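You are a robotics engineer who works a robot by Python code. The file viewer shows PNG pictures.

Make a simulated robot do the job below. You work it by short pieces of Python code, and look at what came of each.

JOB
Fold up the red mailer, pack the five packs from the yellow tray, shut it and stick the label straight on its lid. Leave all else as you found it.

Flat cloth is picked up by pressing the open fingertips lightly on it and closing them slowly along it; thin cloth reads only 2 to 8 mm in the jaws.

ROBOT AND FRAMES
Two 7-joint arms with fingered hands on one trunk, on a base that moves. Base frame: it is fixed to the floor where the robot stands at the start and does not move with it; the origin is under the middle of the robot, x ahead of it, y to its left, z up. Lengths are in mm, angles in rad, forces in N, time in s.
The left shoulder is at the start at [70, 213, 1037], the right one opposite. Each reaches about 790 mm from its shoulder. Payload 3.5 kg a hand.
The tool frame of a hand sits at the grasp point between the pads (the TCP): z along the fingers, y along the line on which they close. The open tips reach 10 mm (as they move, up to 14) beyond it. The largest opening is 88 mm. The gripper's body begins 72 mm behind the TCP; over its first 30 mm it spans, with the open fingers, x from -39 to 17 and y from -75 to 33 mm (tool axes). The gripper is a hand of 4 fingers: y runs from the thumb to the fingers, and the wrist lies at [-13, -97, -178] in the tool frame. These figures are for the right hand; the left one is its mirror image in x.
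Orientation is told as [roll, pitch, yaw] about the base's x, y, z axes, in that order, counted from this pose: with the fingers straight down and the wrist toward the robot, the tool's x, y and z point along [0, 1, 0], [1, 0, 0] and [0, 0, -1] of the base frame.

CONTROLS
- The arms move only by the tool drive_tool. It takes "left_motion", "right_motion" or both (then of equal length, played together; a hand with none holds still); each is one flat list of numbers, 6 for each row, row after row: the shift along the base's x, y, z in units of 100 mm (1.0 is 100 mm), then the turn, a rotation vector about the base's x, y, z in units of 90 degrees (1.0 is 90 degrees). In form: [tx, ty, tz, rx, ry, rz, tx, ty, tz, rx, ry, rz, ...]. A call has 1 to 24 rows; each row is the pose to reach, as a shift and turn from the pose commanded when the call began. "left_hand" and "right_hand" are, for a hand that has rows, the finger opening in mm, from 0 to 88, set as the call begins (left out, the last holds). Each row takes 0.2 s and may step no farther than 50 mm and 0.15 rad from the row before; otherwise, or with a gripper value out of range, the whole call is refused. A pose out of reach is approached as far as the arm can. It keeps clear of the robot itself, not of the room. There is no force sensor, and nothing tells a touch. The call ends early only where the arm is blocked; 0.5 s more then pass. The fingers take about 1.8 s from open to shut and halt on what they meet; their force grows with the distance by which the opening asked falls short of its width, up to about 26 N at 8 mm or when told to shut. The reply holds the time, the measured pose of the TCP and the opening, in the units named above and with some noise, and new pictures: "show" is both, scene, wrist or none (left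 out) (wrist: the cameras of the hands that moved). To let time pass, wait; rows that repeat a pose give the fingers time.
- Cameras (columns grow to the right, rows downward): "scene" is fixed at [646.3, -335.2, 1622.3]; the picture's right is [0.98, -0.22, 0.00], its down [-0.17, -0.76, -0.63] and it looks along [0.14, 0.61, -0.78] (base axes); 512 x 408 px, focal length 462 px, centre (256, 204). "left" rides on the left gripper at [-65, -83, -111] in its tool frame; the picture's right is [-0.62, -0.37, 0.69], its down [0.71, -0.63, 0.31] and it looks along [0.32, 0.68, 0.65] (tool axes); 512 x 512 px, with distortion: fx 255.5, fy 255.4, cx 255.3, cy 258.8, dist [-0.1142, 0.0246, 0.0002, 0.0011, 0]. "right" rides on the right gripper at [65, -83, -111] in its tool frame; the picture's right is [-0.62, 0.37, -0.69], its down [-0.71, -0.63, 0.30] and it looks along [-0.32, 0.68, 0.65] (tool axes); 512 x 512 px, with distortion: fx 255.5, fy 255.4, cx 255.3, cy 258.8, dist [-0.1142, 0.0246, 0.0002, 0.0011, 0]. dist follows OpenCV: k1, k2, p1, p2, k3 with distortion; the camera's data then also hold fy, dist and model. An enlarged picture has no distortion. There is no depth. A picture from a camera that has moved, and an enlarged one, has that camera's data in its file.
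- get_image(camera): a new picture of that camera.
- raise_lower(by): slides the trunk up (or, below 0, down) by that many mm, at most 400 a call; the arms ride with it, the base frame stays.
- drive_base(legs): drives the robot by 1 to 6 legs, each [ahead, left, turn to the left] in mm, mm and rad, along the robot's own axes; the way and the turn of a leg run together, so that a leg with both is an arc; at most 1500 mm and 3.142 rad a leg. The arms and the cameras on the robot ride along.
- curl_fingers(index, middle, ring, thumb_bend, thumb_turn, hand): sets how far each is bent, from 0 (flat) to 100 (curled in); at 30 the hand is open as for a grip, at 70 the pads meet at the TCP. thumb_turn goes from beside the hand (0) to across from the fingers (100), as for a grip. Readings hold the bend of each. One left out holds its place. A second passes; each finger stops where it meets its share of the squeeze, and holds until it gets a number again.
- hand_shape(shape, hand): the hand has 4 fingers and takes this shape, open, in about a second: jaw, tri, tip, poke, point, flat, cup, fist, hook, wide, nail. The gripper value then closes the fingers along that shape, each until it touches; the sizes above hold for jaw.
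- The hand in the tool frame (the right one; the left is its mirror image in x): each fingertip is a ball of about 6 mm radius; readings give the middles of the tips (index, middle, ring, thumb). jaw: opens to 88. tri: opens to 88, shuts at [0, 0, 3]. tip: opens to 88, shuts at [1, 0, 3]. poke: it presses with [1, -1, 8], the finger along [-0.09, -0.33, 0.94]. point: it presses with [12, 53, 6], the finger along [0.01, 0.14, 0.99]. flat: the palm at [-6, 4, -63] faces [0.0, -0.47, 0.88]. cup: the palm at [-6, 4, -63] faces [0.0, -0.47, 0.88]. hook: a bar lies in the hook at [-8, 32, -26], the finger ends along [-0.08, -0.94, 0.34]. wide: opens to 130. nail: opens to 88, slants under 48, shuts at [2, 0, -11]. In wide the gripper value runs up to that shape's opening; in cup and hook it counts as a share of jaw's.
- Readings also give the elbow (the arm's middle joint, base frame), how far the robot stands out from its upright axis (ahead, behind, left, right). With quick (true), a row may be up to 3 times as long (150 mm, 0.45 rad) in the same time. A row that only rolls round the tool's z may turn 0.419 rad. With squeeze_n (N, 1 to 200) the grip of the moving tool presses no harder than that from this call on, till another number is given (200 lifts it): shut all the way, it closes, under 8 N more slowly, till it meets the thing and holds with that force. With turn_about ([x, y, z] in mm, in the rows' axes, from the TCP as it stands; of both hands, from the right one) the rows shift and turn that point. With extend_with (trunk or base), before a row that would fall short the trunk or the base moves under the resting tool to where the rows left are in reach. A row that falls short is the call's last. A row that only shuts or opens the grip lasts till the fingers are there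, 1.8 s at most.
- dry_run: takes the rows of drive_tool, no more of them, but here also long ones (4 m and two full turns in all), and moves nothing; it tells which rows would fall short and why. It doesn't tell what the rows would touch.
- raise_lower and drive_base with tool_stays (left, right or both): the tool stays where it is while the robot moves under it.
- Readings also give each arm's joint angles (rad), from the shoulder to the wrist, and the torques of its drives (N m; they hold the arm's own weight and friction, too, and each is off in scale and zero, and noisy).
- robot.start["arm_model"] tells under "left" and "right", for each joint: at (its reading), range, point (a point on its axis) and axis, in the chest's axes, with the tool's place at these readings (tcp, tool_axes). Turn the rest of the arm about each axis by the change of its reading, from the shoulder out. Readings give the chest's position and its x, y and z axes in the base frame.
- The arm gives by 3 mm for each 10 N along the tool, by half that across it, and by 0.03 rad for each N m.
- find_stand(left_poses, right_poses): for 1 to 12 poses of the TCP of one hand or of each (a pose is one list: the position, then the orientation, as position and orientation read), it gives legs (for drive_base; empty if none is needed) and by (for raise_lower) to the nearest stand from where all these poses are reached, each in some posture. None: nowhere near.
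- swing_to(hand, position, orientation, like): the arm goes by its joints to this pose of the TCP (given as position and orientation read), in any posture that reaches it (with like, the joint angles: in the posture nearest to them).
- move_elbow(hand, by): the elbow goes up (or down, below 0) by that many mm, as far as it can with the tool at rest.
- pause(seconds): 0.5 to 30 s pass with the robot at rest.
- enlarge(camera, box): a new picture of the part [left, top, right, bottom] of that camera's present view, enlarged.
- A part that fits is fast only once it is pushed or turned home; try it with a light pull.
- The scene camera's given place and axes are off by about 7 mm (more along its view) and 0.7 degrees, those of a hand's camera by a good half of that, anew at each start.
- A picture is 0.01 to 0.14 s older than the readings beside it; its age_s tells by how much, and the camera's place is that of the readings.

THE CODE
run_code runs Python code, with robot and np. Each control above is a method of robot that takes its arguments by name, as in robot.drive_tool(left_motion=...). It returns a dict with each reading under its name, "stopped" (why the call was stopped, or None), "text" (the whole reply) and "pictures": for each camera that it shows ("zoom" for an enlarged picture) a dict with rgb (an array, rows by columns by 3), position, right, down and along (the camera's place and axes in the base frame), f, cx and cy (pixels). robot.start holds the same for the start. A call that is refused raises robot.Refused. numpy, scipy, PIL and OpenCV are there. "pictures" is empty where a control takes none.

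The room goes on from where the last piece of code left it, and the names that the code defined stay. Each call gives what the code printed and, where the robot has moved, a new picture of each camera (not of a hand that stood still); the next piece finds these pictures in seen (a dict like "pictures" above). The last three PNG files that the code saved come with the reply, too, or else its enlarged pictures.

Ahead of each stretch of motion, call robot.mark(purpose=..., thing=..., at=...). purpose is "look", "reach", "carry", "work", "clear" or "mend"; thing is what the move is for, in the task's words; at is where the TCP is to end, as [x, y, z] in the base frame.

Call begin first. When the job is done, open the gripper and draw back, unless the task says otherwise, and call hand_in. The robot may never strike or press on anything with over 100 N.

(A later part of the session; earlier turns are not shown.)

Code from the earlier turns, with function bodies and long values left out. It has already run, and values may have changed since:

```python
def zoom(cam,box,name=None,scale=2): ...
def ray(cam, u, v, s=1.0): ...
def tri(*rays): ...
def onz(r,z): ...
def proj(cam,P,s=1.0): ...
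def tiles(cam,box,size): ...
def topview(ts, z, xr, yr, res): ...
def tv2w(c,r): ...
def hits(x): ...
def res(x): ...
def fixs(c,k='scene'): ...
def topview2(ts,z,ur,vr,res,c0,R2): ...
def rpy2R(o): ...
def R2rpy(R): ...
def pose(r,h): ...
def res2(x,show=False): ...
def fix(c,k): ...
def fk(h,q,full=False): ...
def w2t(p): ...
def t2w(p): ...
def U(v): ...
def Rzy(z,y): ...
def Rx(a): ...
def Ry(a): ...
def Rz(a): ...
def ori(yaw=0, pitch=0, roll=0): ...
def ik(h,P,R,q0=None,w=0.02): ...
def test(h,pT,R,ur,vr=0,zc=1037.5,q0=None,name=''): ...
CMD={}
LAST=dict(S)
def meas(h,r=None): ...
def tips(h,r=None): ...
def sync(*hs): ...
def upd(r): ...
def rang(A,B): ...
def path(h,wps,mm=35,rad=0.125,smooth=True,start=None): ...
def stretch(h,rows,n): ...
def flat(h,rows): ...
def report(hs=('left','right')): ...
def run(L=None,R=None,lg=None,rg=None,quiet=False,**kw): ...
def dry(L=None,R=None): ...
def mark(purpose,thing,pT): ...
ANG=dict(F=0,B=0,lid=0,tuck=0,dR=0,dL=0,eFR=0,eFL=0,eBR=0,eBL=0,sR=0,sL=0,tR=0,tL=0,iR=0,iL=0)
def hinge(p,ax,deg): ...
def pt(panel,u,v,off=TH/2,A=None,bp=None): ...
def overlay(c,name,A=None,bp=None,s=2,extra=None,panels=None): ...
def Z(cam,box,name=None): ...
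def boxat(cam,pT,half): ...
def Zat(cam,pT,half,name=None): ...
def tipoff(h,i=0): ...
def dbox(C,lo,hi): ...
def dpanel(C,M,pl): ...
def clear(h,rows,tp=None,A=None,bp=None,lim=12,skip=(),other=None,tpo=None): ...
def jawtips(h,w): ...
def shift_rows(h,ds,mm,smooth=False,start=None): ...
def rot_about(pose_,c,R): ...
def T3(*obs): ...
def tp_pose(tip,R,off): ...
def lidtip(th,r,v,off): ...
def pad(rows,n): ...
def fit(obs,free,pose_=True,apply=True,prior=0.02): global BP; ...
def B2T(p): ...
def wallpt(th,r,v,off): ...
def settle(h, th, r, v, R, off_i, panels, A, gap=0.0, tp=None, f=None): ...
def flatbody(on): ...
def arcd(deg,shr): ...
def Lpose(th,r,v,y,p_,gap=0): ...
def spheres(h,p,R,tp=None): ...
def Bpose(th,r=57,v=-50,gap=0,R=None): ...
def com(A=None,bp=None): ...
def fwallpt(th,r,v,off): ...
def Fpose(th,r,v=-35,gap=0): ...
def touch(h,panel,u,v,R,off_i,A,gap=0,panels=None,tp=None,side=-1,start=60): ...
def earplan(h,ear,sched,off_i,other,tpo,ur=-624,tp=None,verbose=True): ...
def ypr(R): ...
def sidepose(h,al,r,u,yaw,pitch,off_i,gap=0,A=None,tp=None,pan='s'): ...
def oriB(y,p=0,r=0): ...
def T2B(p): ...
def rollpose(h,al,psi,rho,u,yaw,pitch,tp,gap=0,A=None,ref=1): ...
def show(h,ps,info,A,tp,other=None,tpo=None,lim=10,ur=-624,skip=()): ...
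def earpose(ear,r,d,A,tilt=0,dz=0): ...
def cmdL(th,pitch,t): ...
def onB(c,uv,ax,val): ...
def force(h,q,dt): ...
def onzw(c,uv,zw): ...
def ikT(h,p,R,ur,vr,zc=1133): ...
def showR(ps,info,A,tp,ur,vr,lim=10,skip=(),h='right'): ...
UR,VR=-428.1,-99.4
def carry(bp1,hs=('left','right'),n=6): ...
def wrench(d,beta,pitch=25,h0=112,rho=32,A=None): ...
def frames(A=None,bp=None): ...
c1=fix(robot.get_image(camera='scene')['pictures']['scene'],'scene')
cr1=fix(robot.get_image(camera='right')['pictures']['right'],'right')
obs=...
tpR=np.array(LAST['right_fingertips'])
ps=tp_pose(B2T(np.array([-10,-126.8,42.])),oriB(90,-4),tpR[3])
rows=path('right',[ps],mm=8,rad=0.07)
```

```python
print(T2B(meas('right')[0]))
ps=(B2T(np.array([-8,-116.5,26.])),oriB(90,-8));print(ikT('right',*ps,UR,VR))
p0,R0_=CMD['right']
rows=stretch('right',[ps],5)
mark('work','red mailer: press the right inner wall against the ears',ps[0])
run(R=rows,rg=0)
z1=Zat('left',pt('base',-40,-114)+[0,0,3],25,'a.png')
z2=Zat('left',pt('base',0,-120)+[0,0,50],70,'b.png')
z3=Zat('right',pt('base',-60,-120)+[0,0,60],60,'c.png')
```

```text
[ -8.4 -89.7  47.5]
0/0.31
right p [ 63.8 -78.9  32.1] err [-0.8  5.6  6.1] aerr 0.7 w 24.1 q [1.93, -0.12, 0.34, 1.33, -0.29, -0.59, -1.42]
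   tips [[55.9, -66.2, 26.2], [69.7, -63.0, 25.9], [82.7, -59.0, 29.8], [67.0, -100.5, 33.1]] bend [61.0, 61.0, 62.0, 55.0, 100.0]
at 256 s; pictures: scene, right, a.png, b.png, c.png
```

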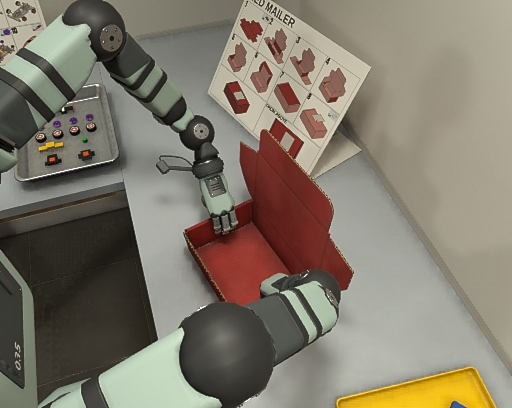

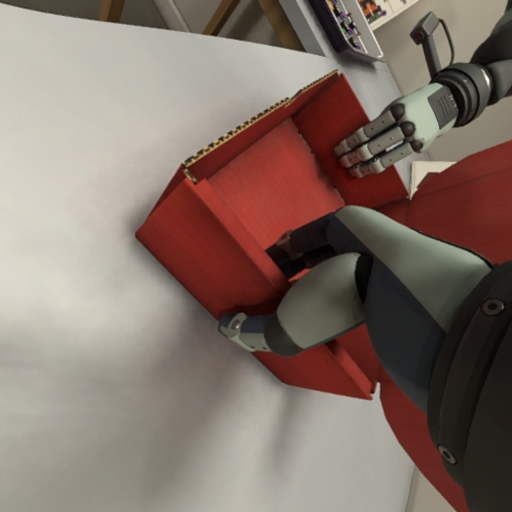

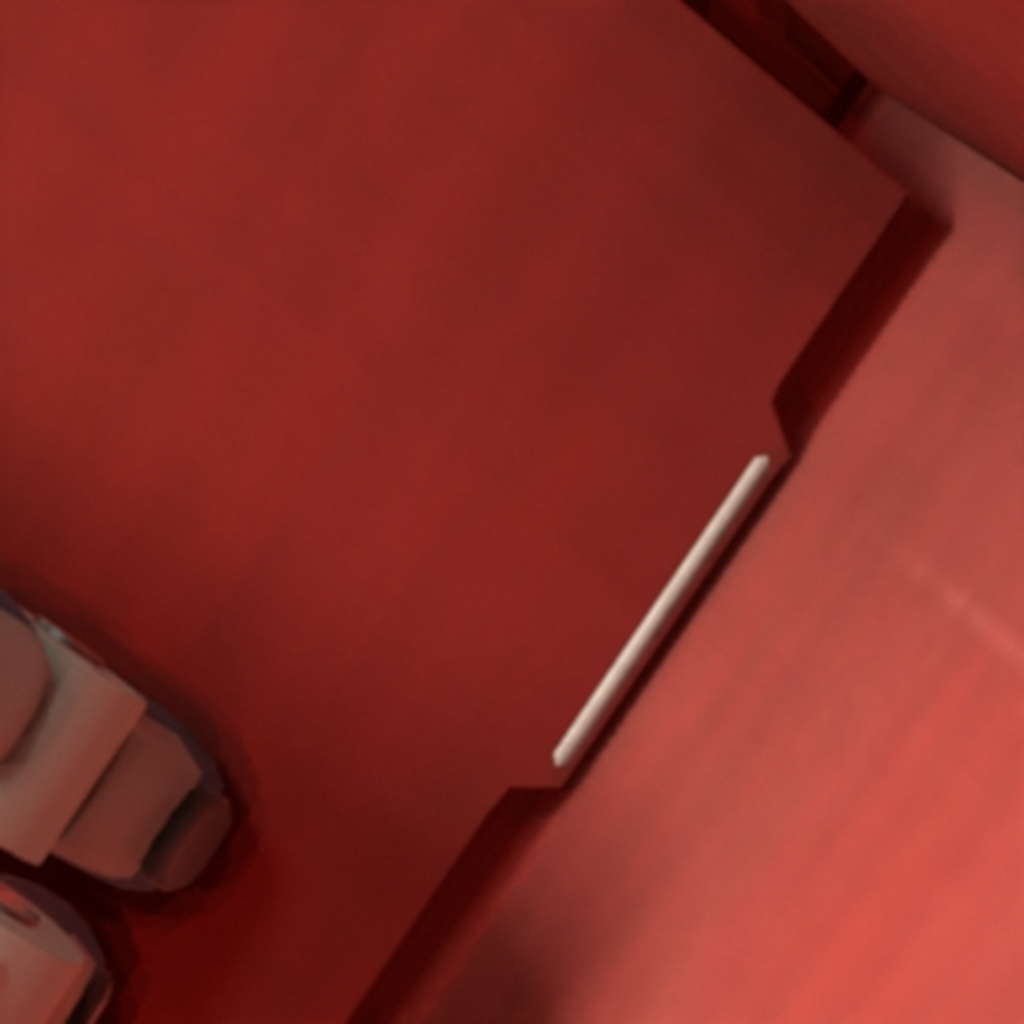

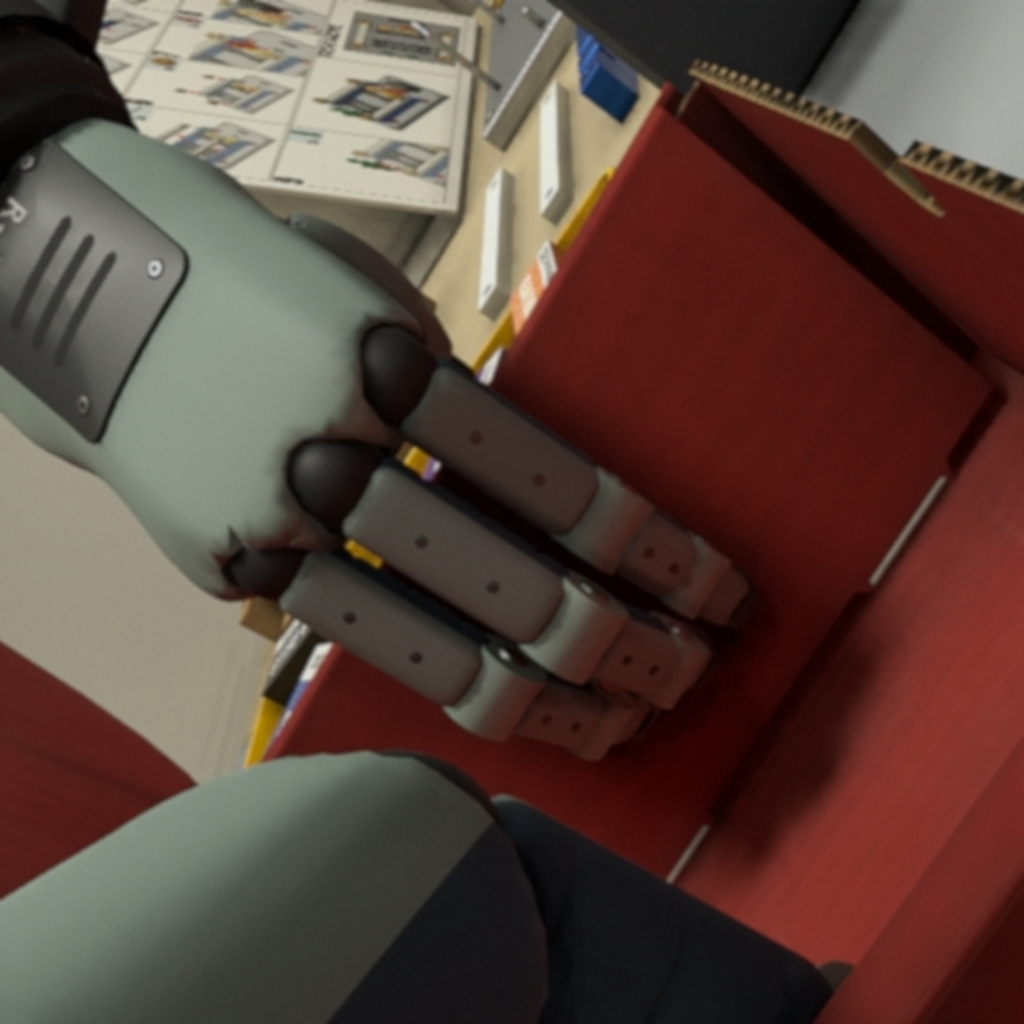

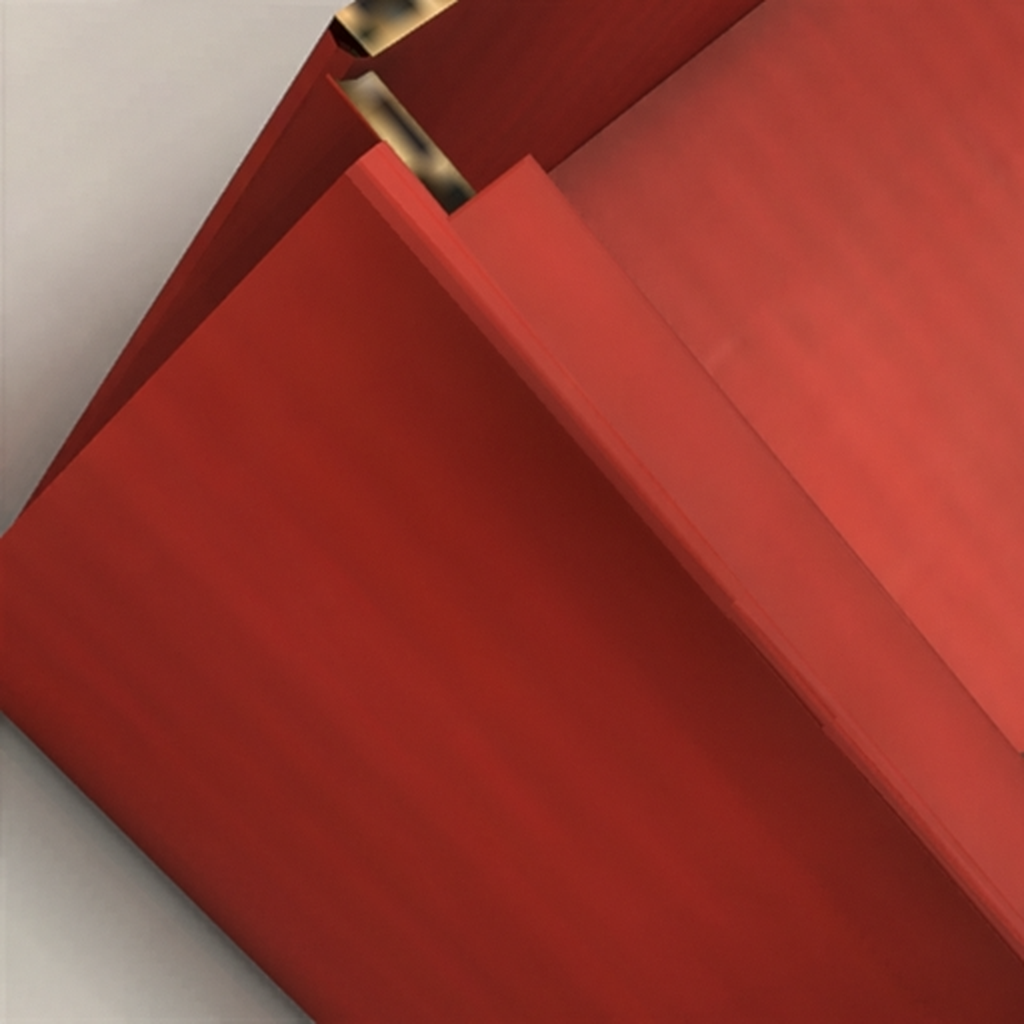

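```python
ps=(B2T(np.array([-8,-116.5,28.])),oriB(90,7))
rows=path('right',[ps],mm=8,rad=0.07)
run(R=rows)
z1=Zat('left',pt('base',-40,-114)+[0,0,3],25,'a.png')
z2=Zat('left',pt('base',0,-120)+[0,0,50],70,'b.png')
z3=Zat('right',pt('base',-60,-120)+[0,0,60],60,'c.png');report(['left'])
```

```text
right p [ 62.5 -80.3  30.3] err [-2.2  4.3  2.3] aerr 0.6 w 17.3 q [1.8, 0.06, 0.4, 1.28, -0.46, -0.64, -1.48]
   tips [[54.5, -67.8, 28.0], [68.2, -65.7, 28.3], [81.7, -62.2, 32.2], [65.6, -98.1, 25.4]] bend [63.0, 63.0, 64.0, 58.0, 100.0]
left p [ 15.2 141.4  34.1] err [ 2.8 -3.8  2.1] aerr 0.5 w 0.0 q [2.05, 0.53, -0.16, 1.66, -0.74, -0.55, -1.67]
   tips [[10.5, 134.4, 31.4], [22.9, 135.4, 31.1], [39.5, 138.8, 34.9], [13.5, 150.7, 29.8]] bend [68.0, 70.0, 70.0, 67.0, 100.0]
at 261 s; pictures: scene, right, a.png, b.png, c.png
```

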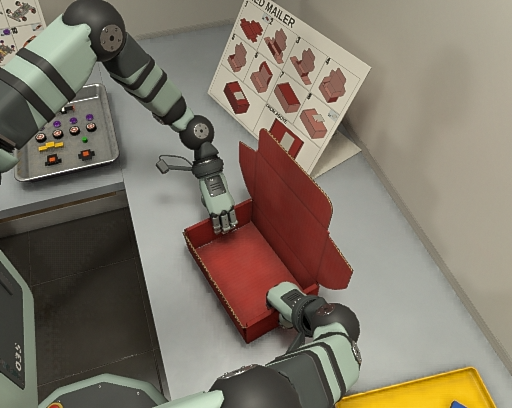

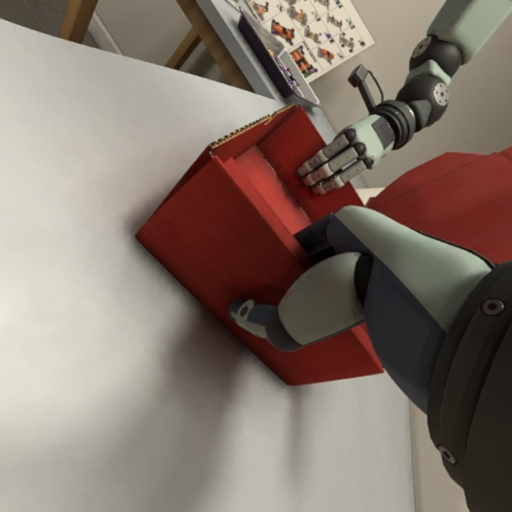

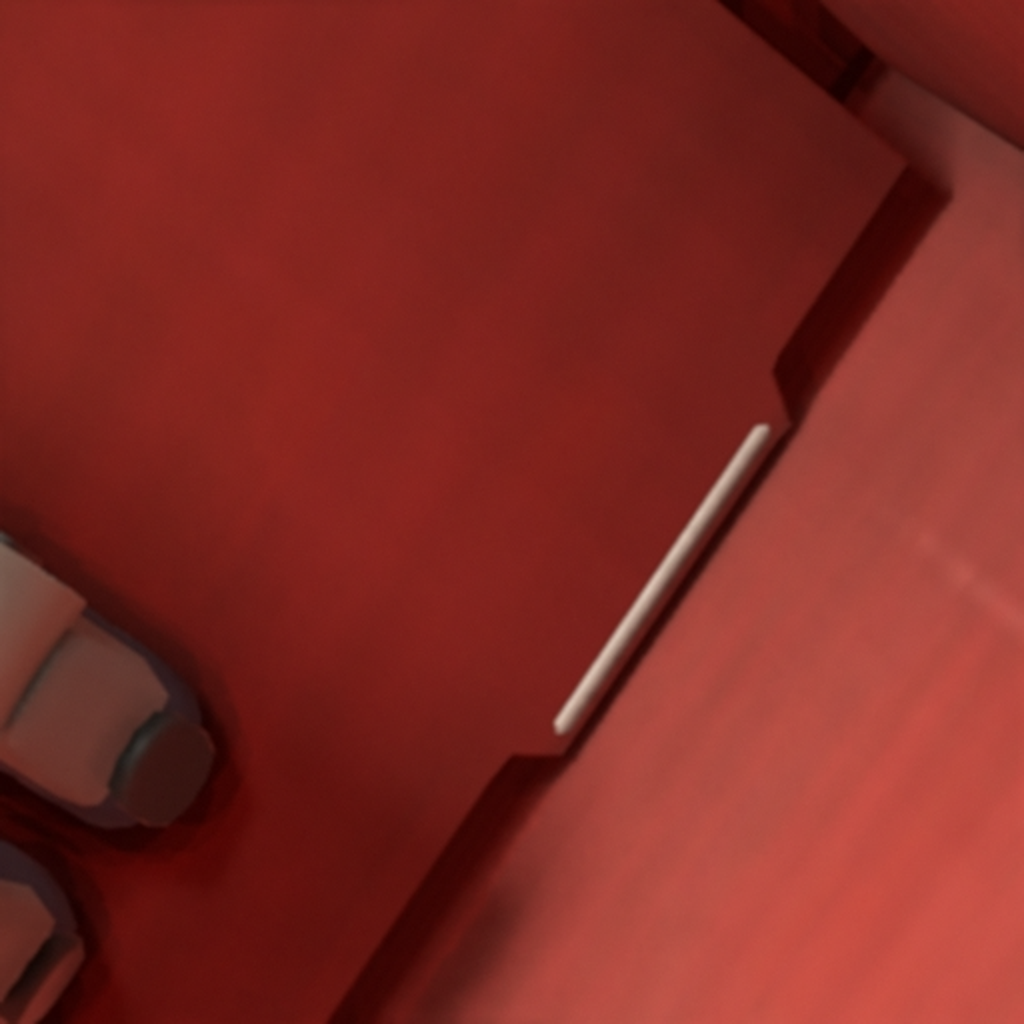

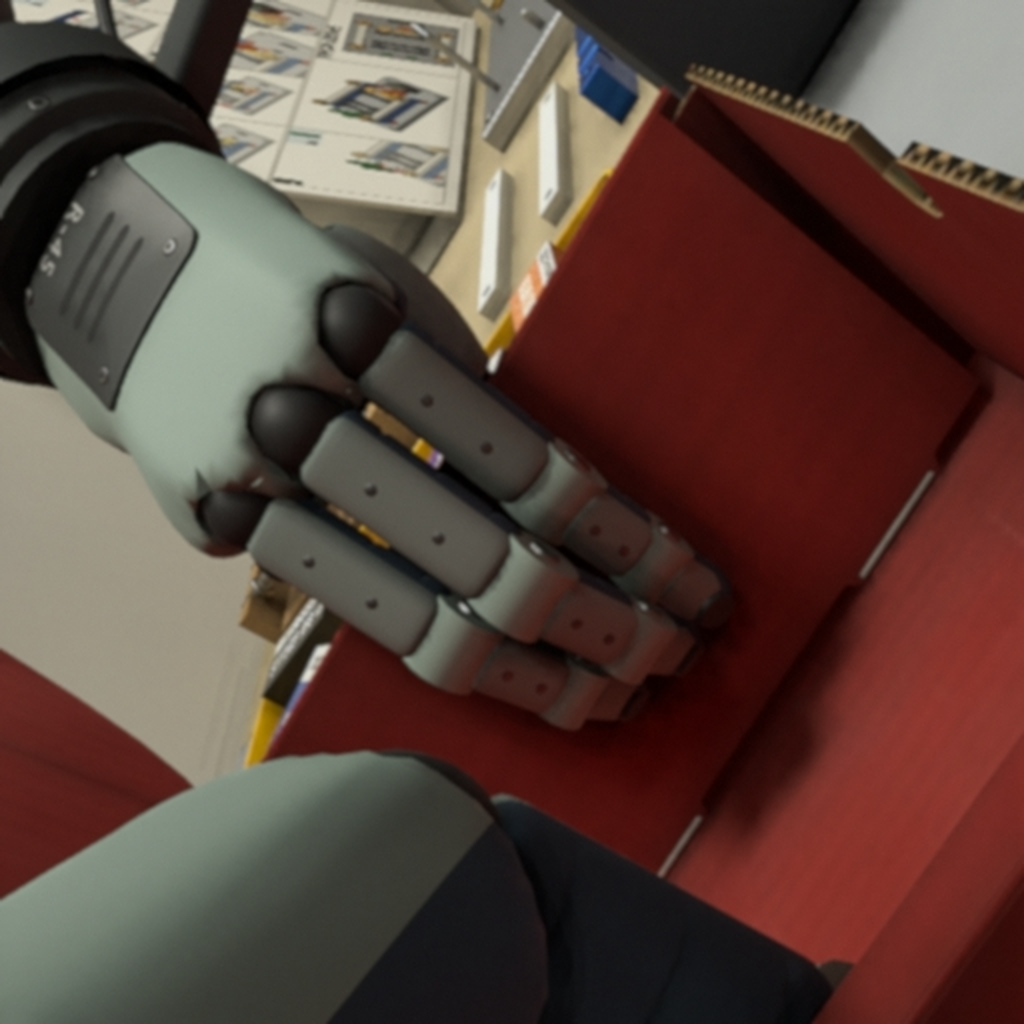

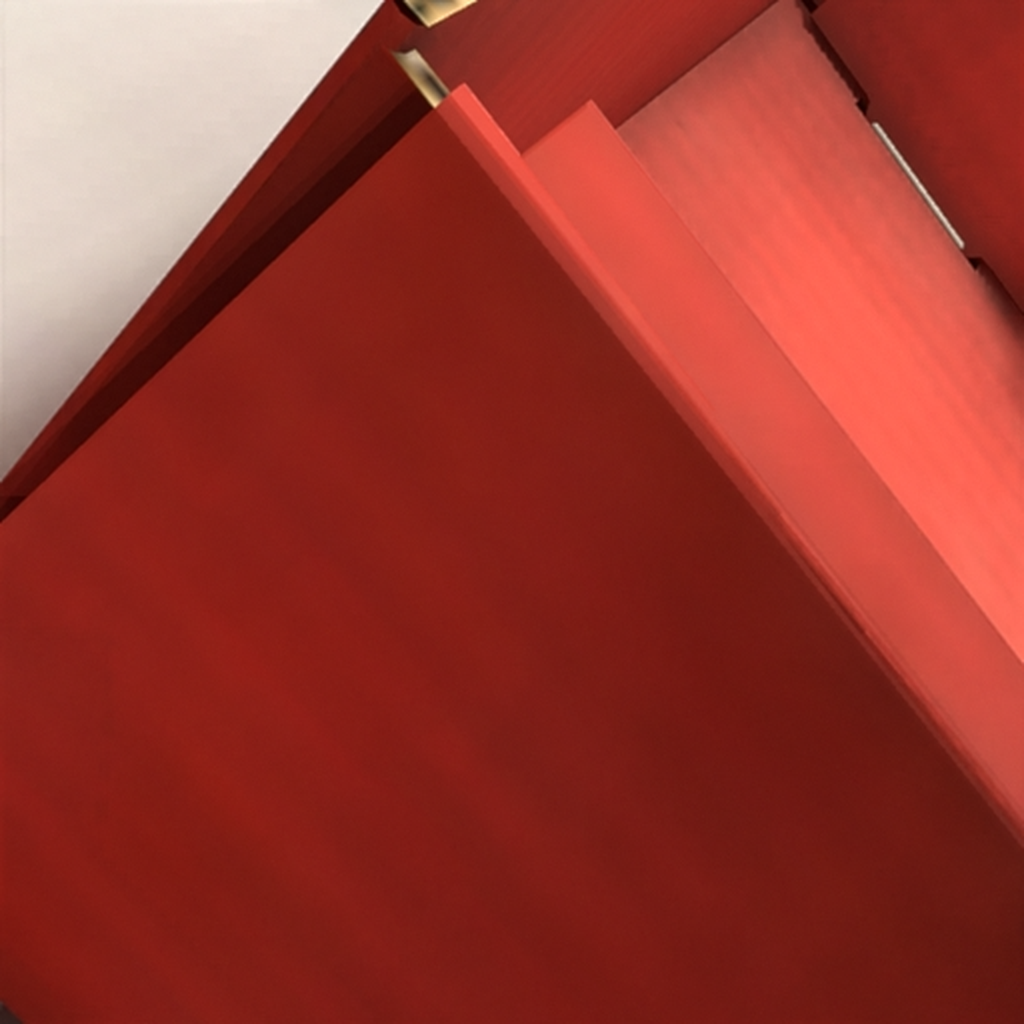

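```python
print(LAST['text'][:200]); tpR=np.array(LAST['right_fingertips'])
p0,R0_=CMD['right'];th=p0+R0_@tpR[3]
ps=tp_pose(th+[0,1.0,0],oriB(90,17),tpR[3]);print(T2B(ps[0]))
rows=path('right',[ps],mm=8,rad=0.06)
run(R=rows);print(LAST['text'][:200])
z1=Zat('left',pt('base',-40,-114)+[0,0,3],25,'a.png')
z2=Zat('left',pt('base',0,-120)+[0,0,50],70,'b.png')
z3=Zat('right',pt('base',-60,-120)+[0,0,60],60,'c.png');report(['left'])
```

```text
t: 259.3
left_position: [694.9, 232.4, 815.4]
left_orientation: [0.002, -0.14, -1.363]
left_gripper_width: 0.0
left_shape: jaw
left_bend: [68.0, 70.0, 70.0, 67.0, 100.0]
left_fingertips: [[-5.4, 6.0, 
[  -7.8 -116.6   31.1]
right p [ 64.4 -82.1  32.4] err [-0.5  2.5  1.3] aerr 1.2 w 0.6 q [1.71, 0.15, 0.46, 1.21, -0.55, -0.7, -1.49]
   tips [[58.1, -79.2, 29.5], [74.6, -75.7, 29.3], [85.4, -71.3, 34.5], [66.9, -93.9, 27.3]] bend [70.0, 71.0, 71.0, 61.0, 100.0]
t: 262.0
left_position: [695.2, 232.7, 815.3]
left_orientation: [0.001, -0.14, -1.361]
left_gripper_width: 0.0
left_shape: jaw
left_bend: [68.0, 70.0, 70.0, 68.0, 100.0]
left_fingertips: [[-5.4, 6.0, 
left p [ 15.6 141.6  34. ] err [ 3.2 -3.6  2. ] aerr 0.4 w 0.0 q [2.05, 0.53, -0.16, 1.66, -0.74, -0.56, -1.67]
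   tips [[10.8, 134.7, 31.3], [23.2, 135.7, 31.0], [38.8, 138.2, 34.5], [13.9, 151.0, 29.7]] bend [68.0, 70.0, 70.0, 68.0, 100.0]
at 262 s; pictures: scene, right, a.png, b.png, c.png
```

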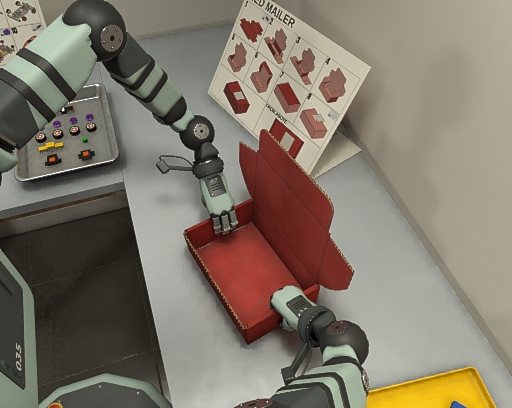

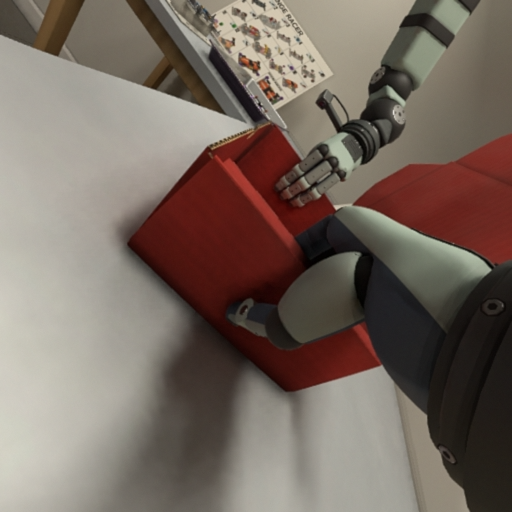

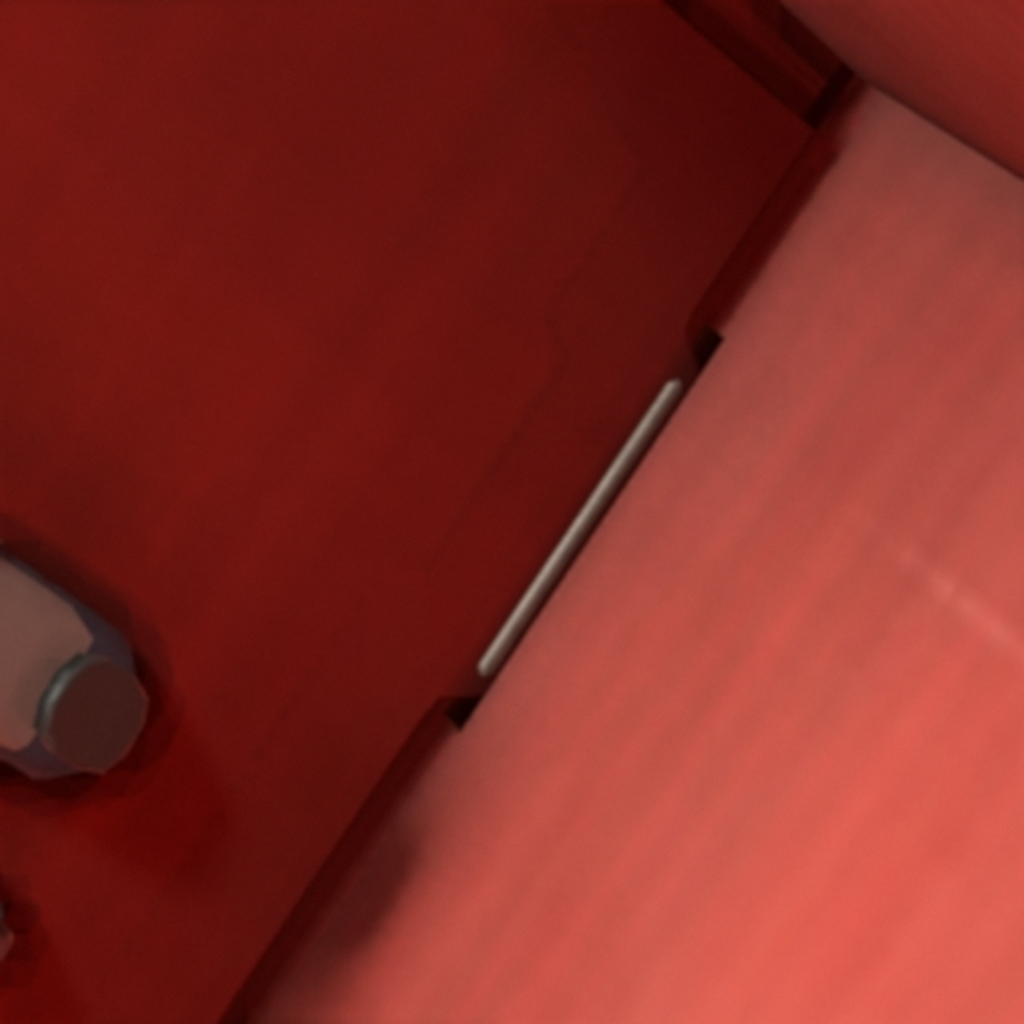

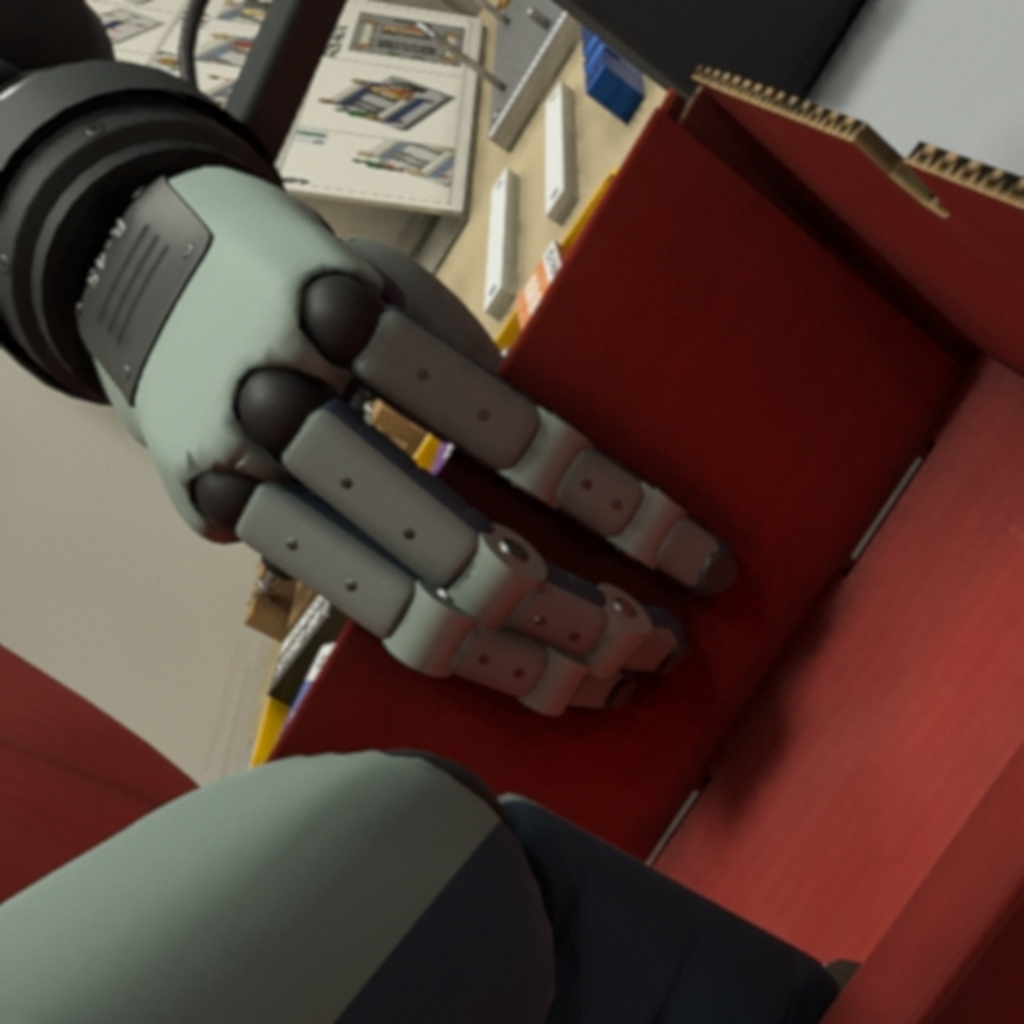

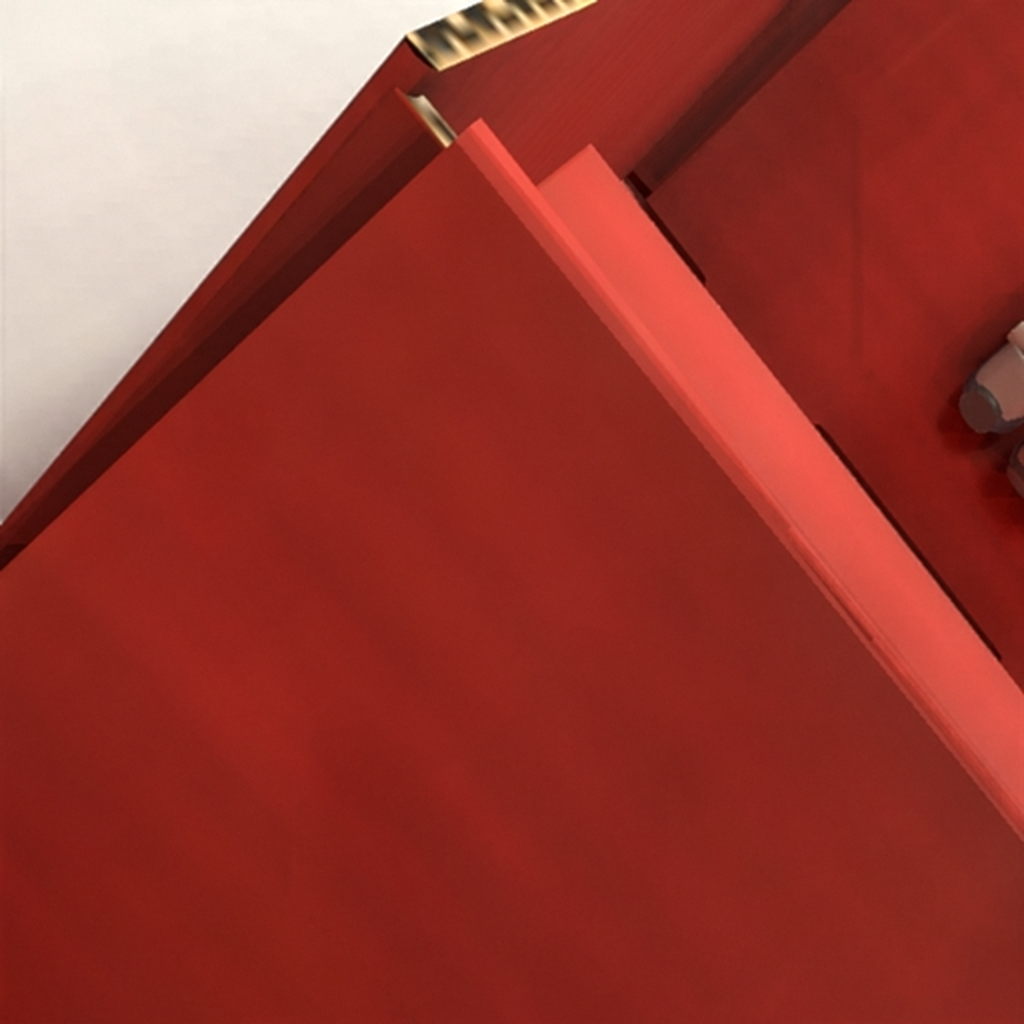

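```python
tq0=np.array(LAST['right_joint torques']);print(tq0)
pB=T2B(meas('right')[0]);print(pB)
ps=(B2T(np.array([-8,pB[1]-0.5,4.])),oriB(90,11))
rows=path('right',[ps],mm=5,rad=0.06)
mark('work','red mailer: press the right tabs into their slots',B2T(np.array([-8,-115,12.])))
run(R=rows,rg=0,squeeze_n=10)
print(force('right',LAST['right_joint angles'],np.array(LAST['right_joint torques'])-tq0))
z1=Zat('left',pt('base',-40,-114)+[0,0,3],25,'a.png')
z2=Zat('left',pt('base',0,-120)+[0,0,50],70,'b.png')
z3=Zat('right',pt('base',-60,-120)+[0,0,60],60,'c.png');report(['left'])
```

```text
[16.9  3.6  3.6 -4.4 -1.4 -0.  -0.1]
[  -7.7 -114.1   32.4]
right p [ 66.  -81.1  15.2] err [ 1.8  1.6 11.2] aerr 0.4 w 3.9 q [1.71, 0.08, 0.42, 1.2, -0.51, -0.66, -1.5]
   tips [[59.4, -79.8, 13.1], [74.0, -76.3, 12.9], [87.5, -71.6, 16.0], [68.6, -95.3, 11.7]] bend [69.0, 71.0, 71.0, 60.0, 100.0]
(array([-0.4, -5.8, 20.5,  1.1,  0.3, -0.2]), array([ 0.4,  0. ,  0.3, -0.1, -0.1,  0. ,  0. ]))
left p [ 13.7 140.9  35.3] err [ 1.3 -4.3  3.3] aerr 0.4 w 0.0 q [2.05, 0.53, -0.16, 1.66, -0.74, -0.56, -1.67]
   tips [[9.0, 134.0, 32.5], [21.3, 135.0, 32.3], [36.9, 137.5, 35.8], [12.0, 150.3, 31.1]] bend [68.0, 70.0, 70.0, 68.0, 100.0]
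at 264 s; pictures: scene, right, a.png, b.png, c.png
```

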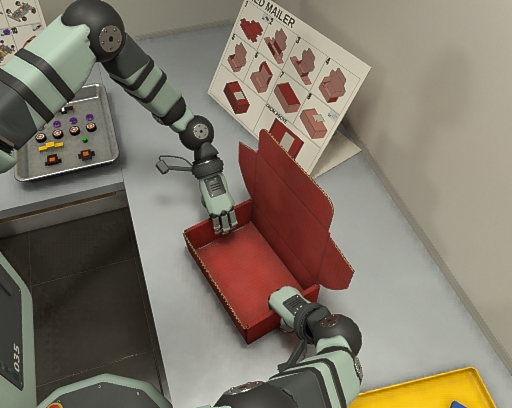

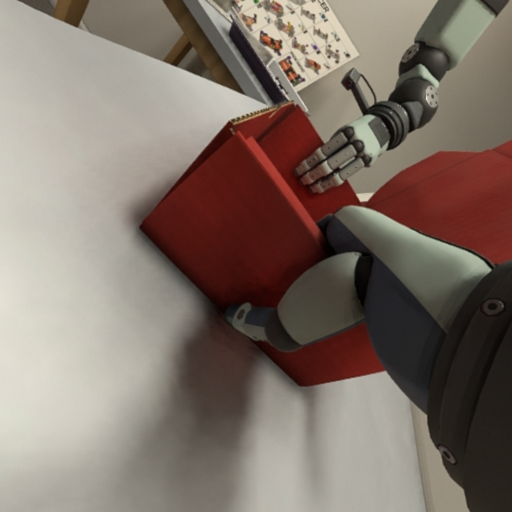

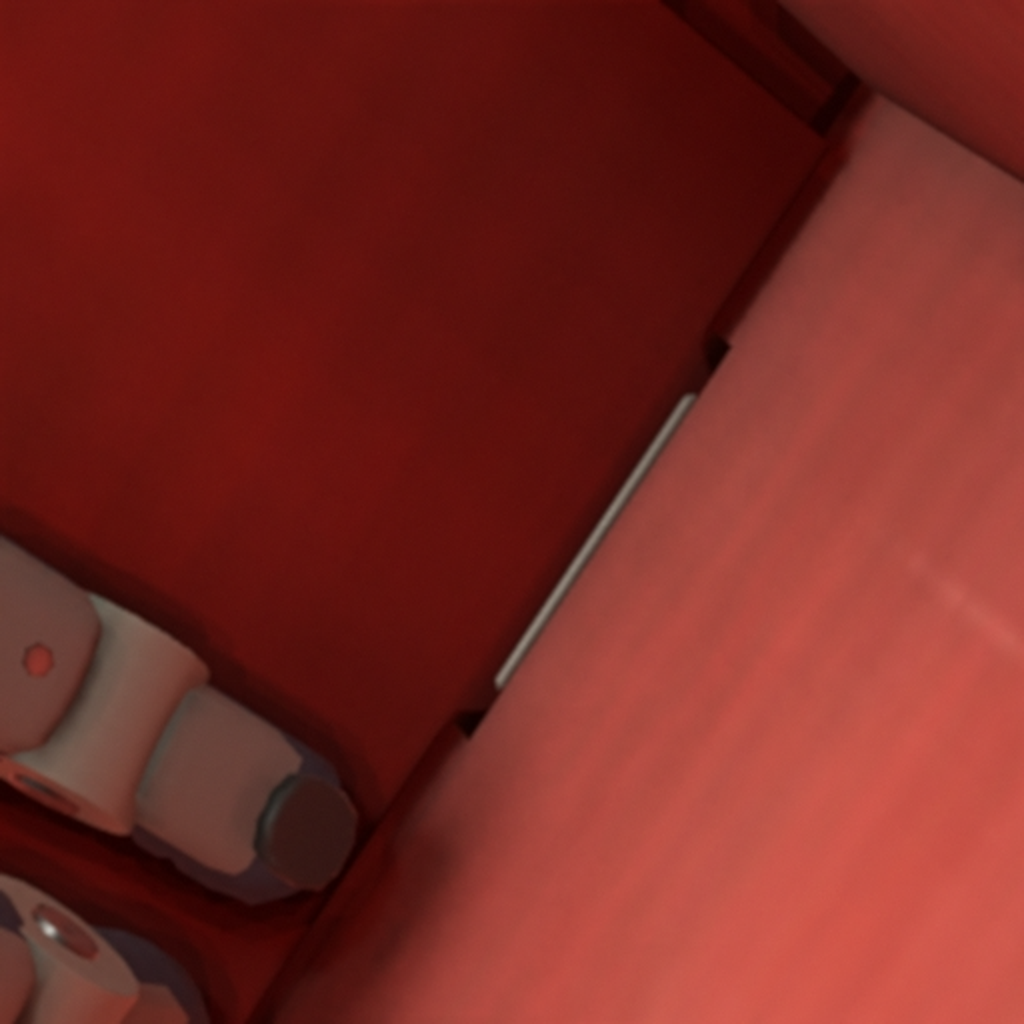

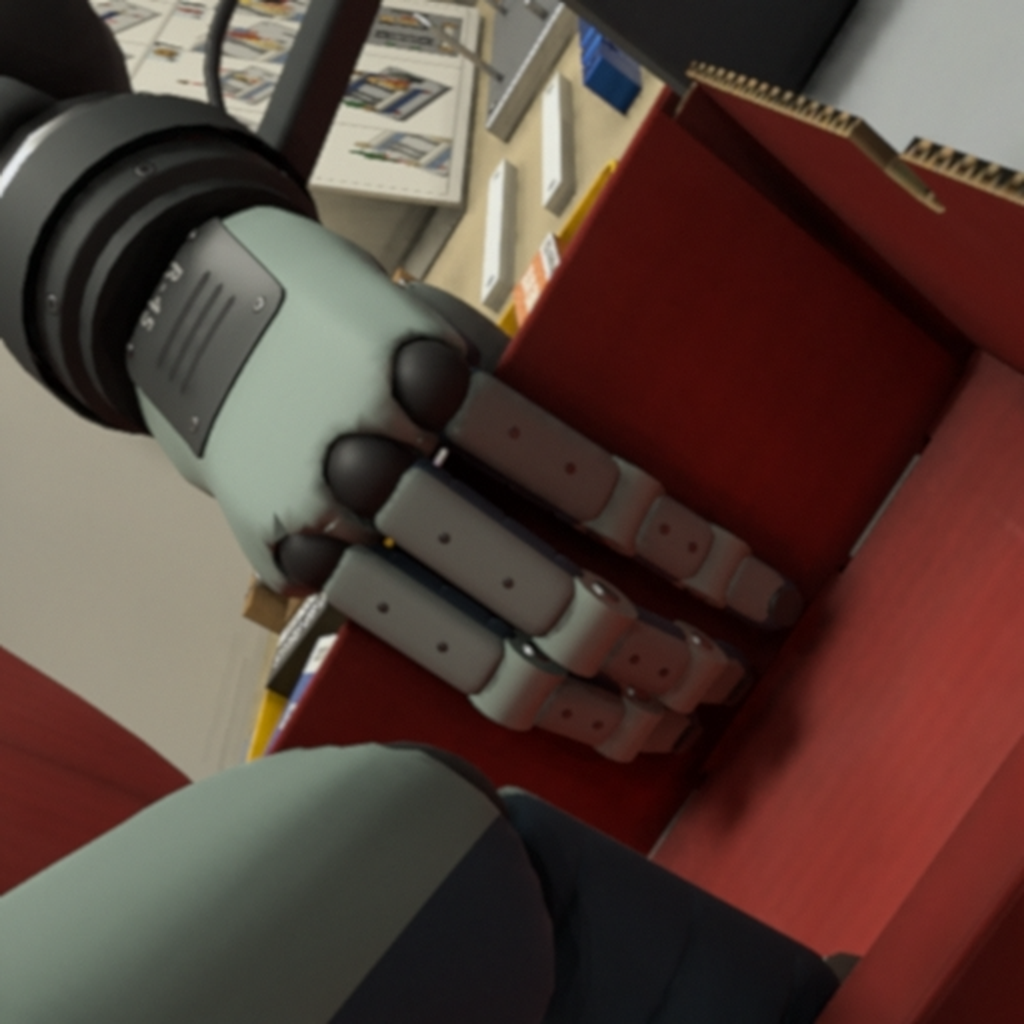

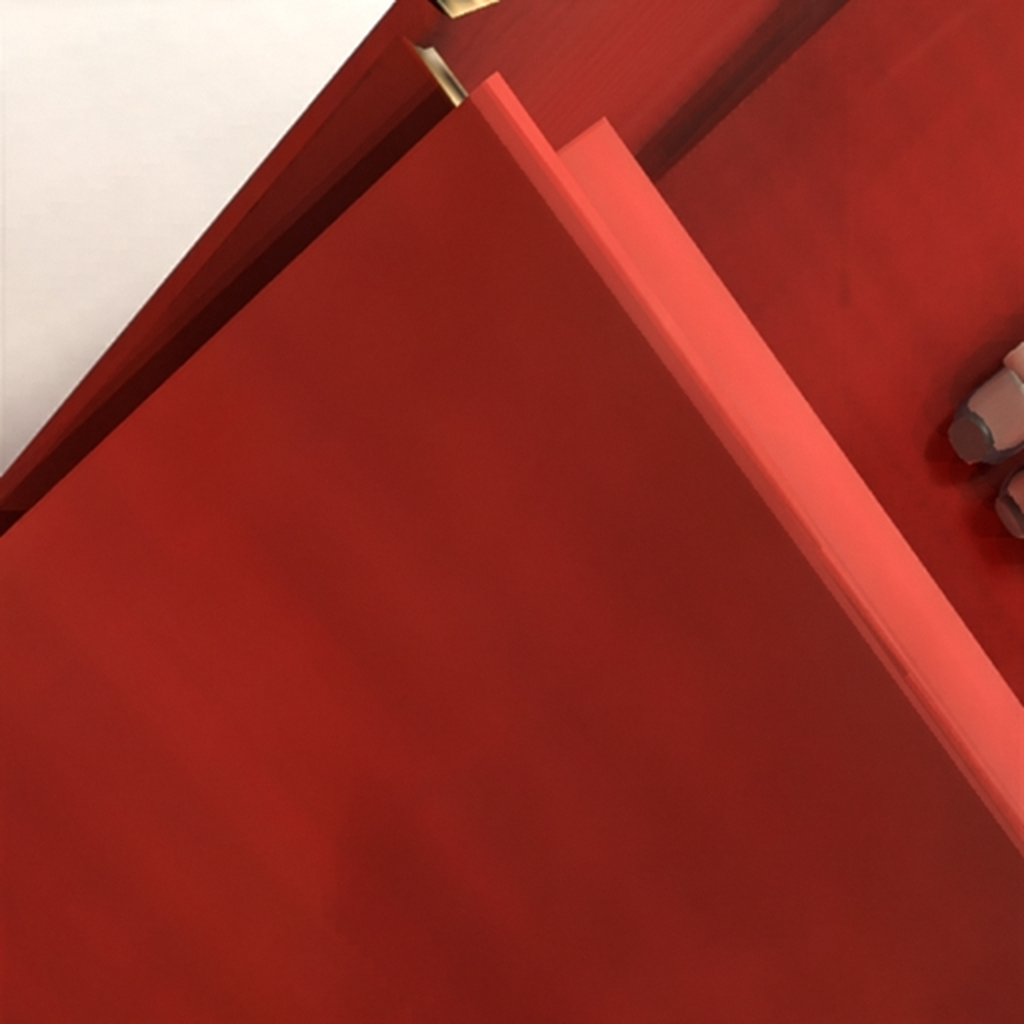

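```python
p0,R0_=CMD['right']
run(R=path('right',[(p0+[0,0,-10],R0_)],mm=4))
print(force('right',LAST['right_joint angles'],np.array(LAST['right_joint torques'])-tq0))
z1=Zat('left',pt('base',-40,-114)+[0,0,3],25,'a.png')
z2=Zat('left',pt('base',40,-114)+[0,0,3],25,'b.png')
z3=Zat('right',pt('base',-60,-120)+[0,0,60],60,'c.png');report(['left'])
```

```text
right p [ 66.3 -81.1  10.5] err [ 2.1  1.6 16.5] aerr 0.6 w 5.6 q [1.7, 0.08, 0.42, 1.18, -0.51, -0.66, -1.5]
   tips [[61.8, -78.8, 8.4], [73.6, -75.5, 8.0], [87.8, -71.6, 11.4], [68.9, -95.4, 6.9]] bend [70.0, 71.0, 71.0, 60.0, 100.0]
(array([-1.1, -7.3, 30. ,  1.1,  0.2, -0.2]), array([ 0.4,  0. ,  0.3, -0.1, -0.1,  0. ,  0. ]))
left p [ 13.3 141.   35.3] err [ 0.9 -4.2  3.3] aerr 0.5 w 0.0 q [2.05, 0.53, -0.15, 1.66, -0.74, -0.56, -1.67]
   tips [[8.6, 134.0, 32.5], [20.9, 135.0, 32.3], [36.5, 137.5, 35.9], [11.6, 150.4, 31.0]] bend [68.0, 70.0, 70.0, 68.0, 100.0]
at 264 s; pictures: scene, right, a.png, b.png, c.png
```

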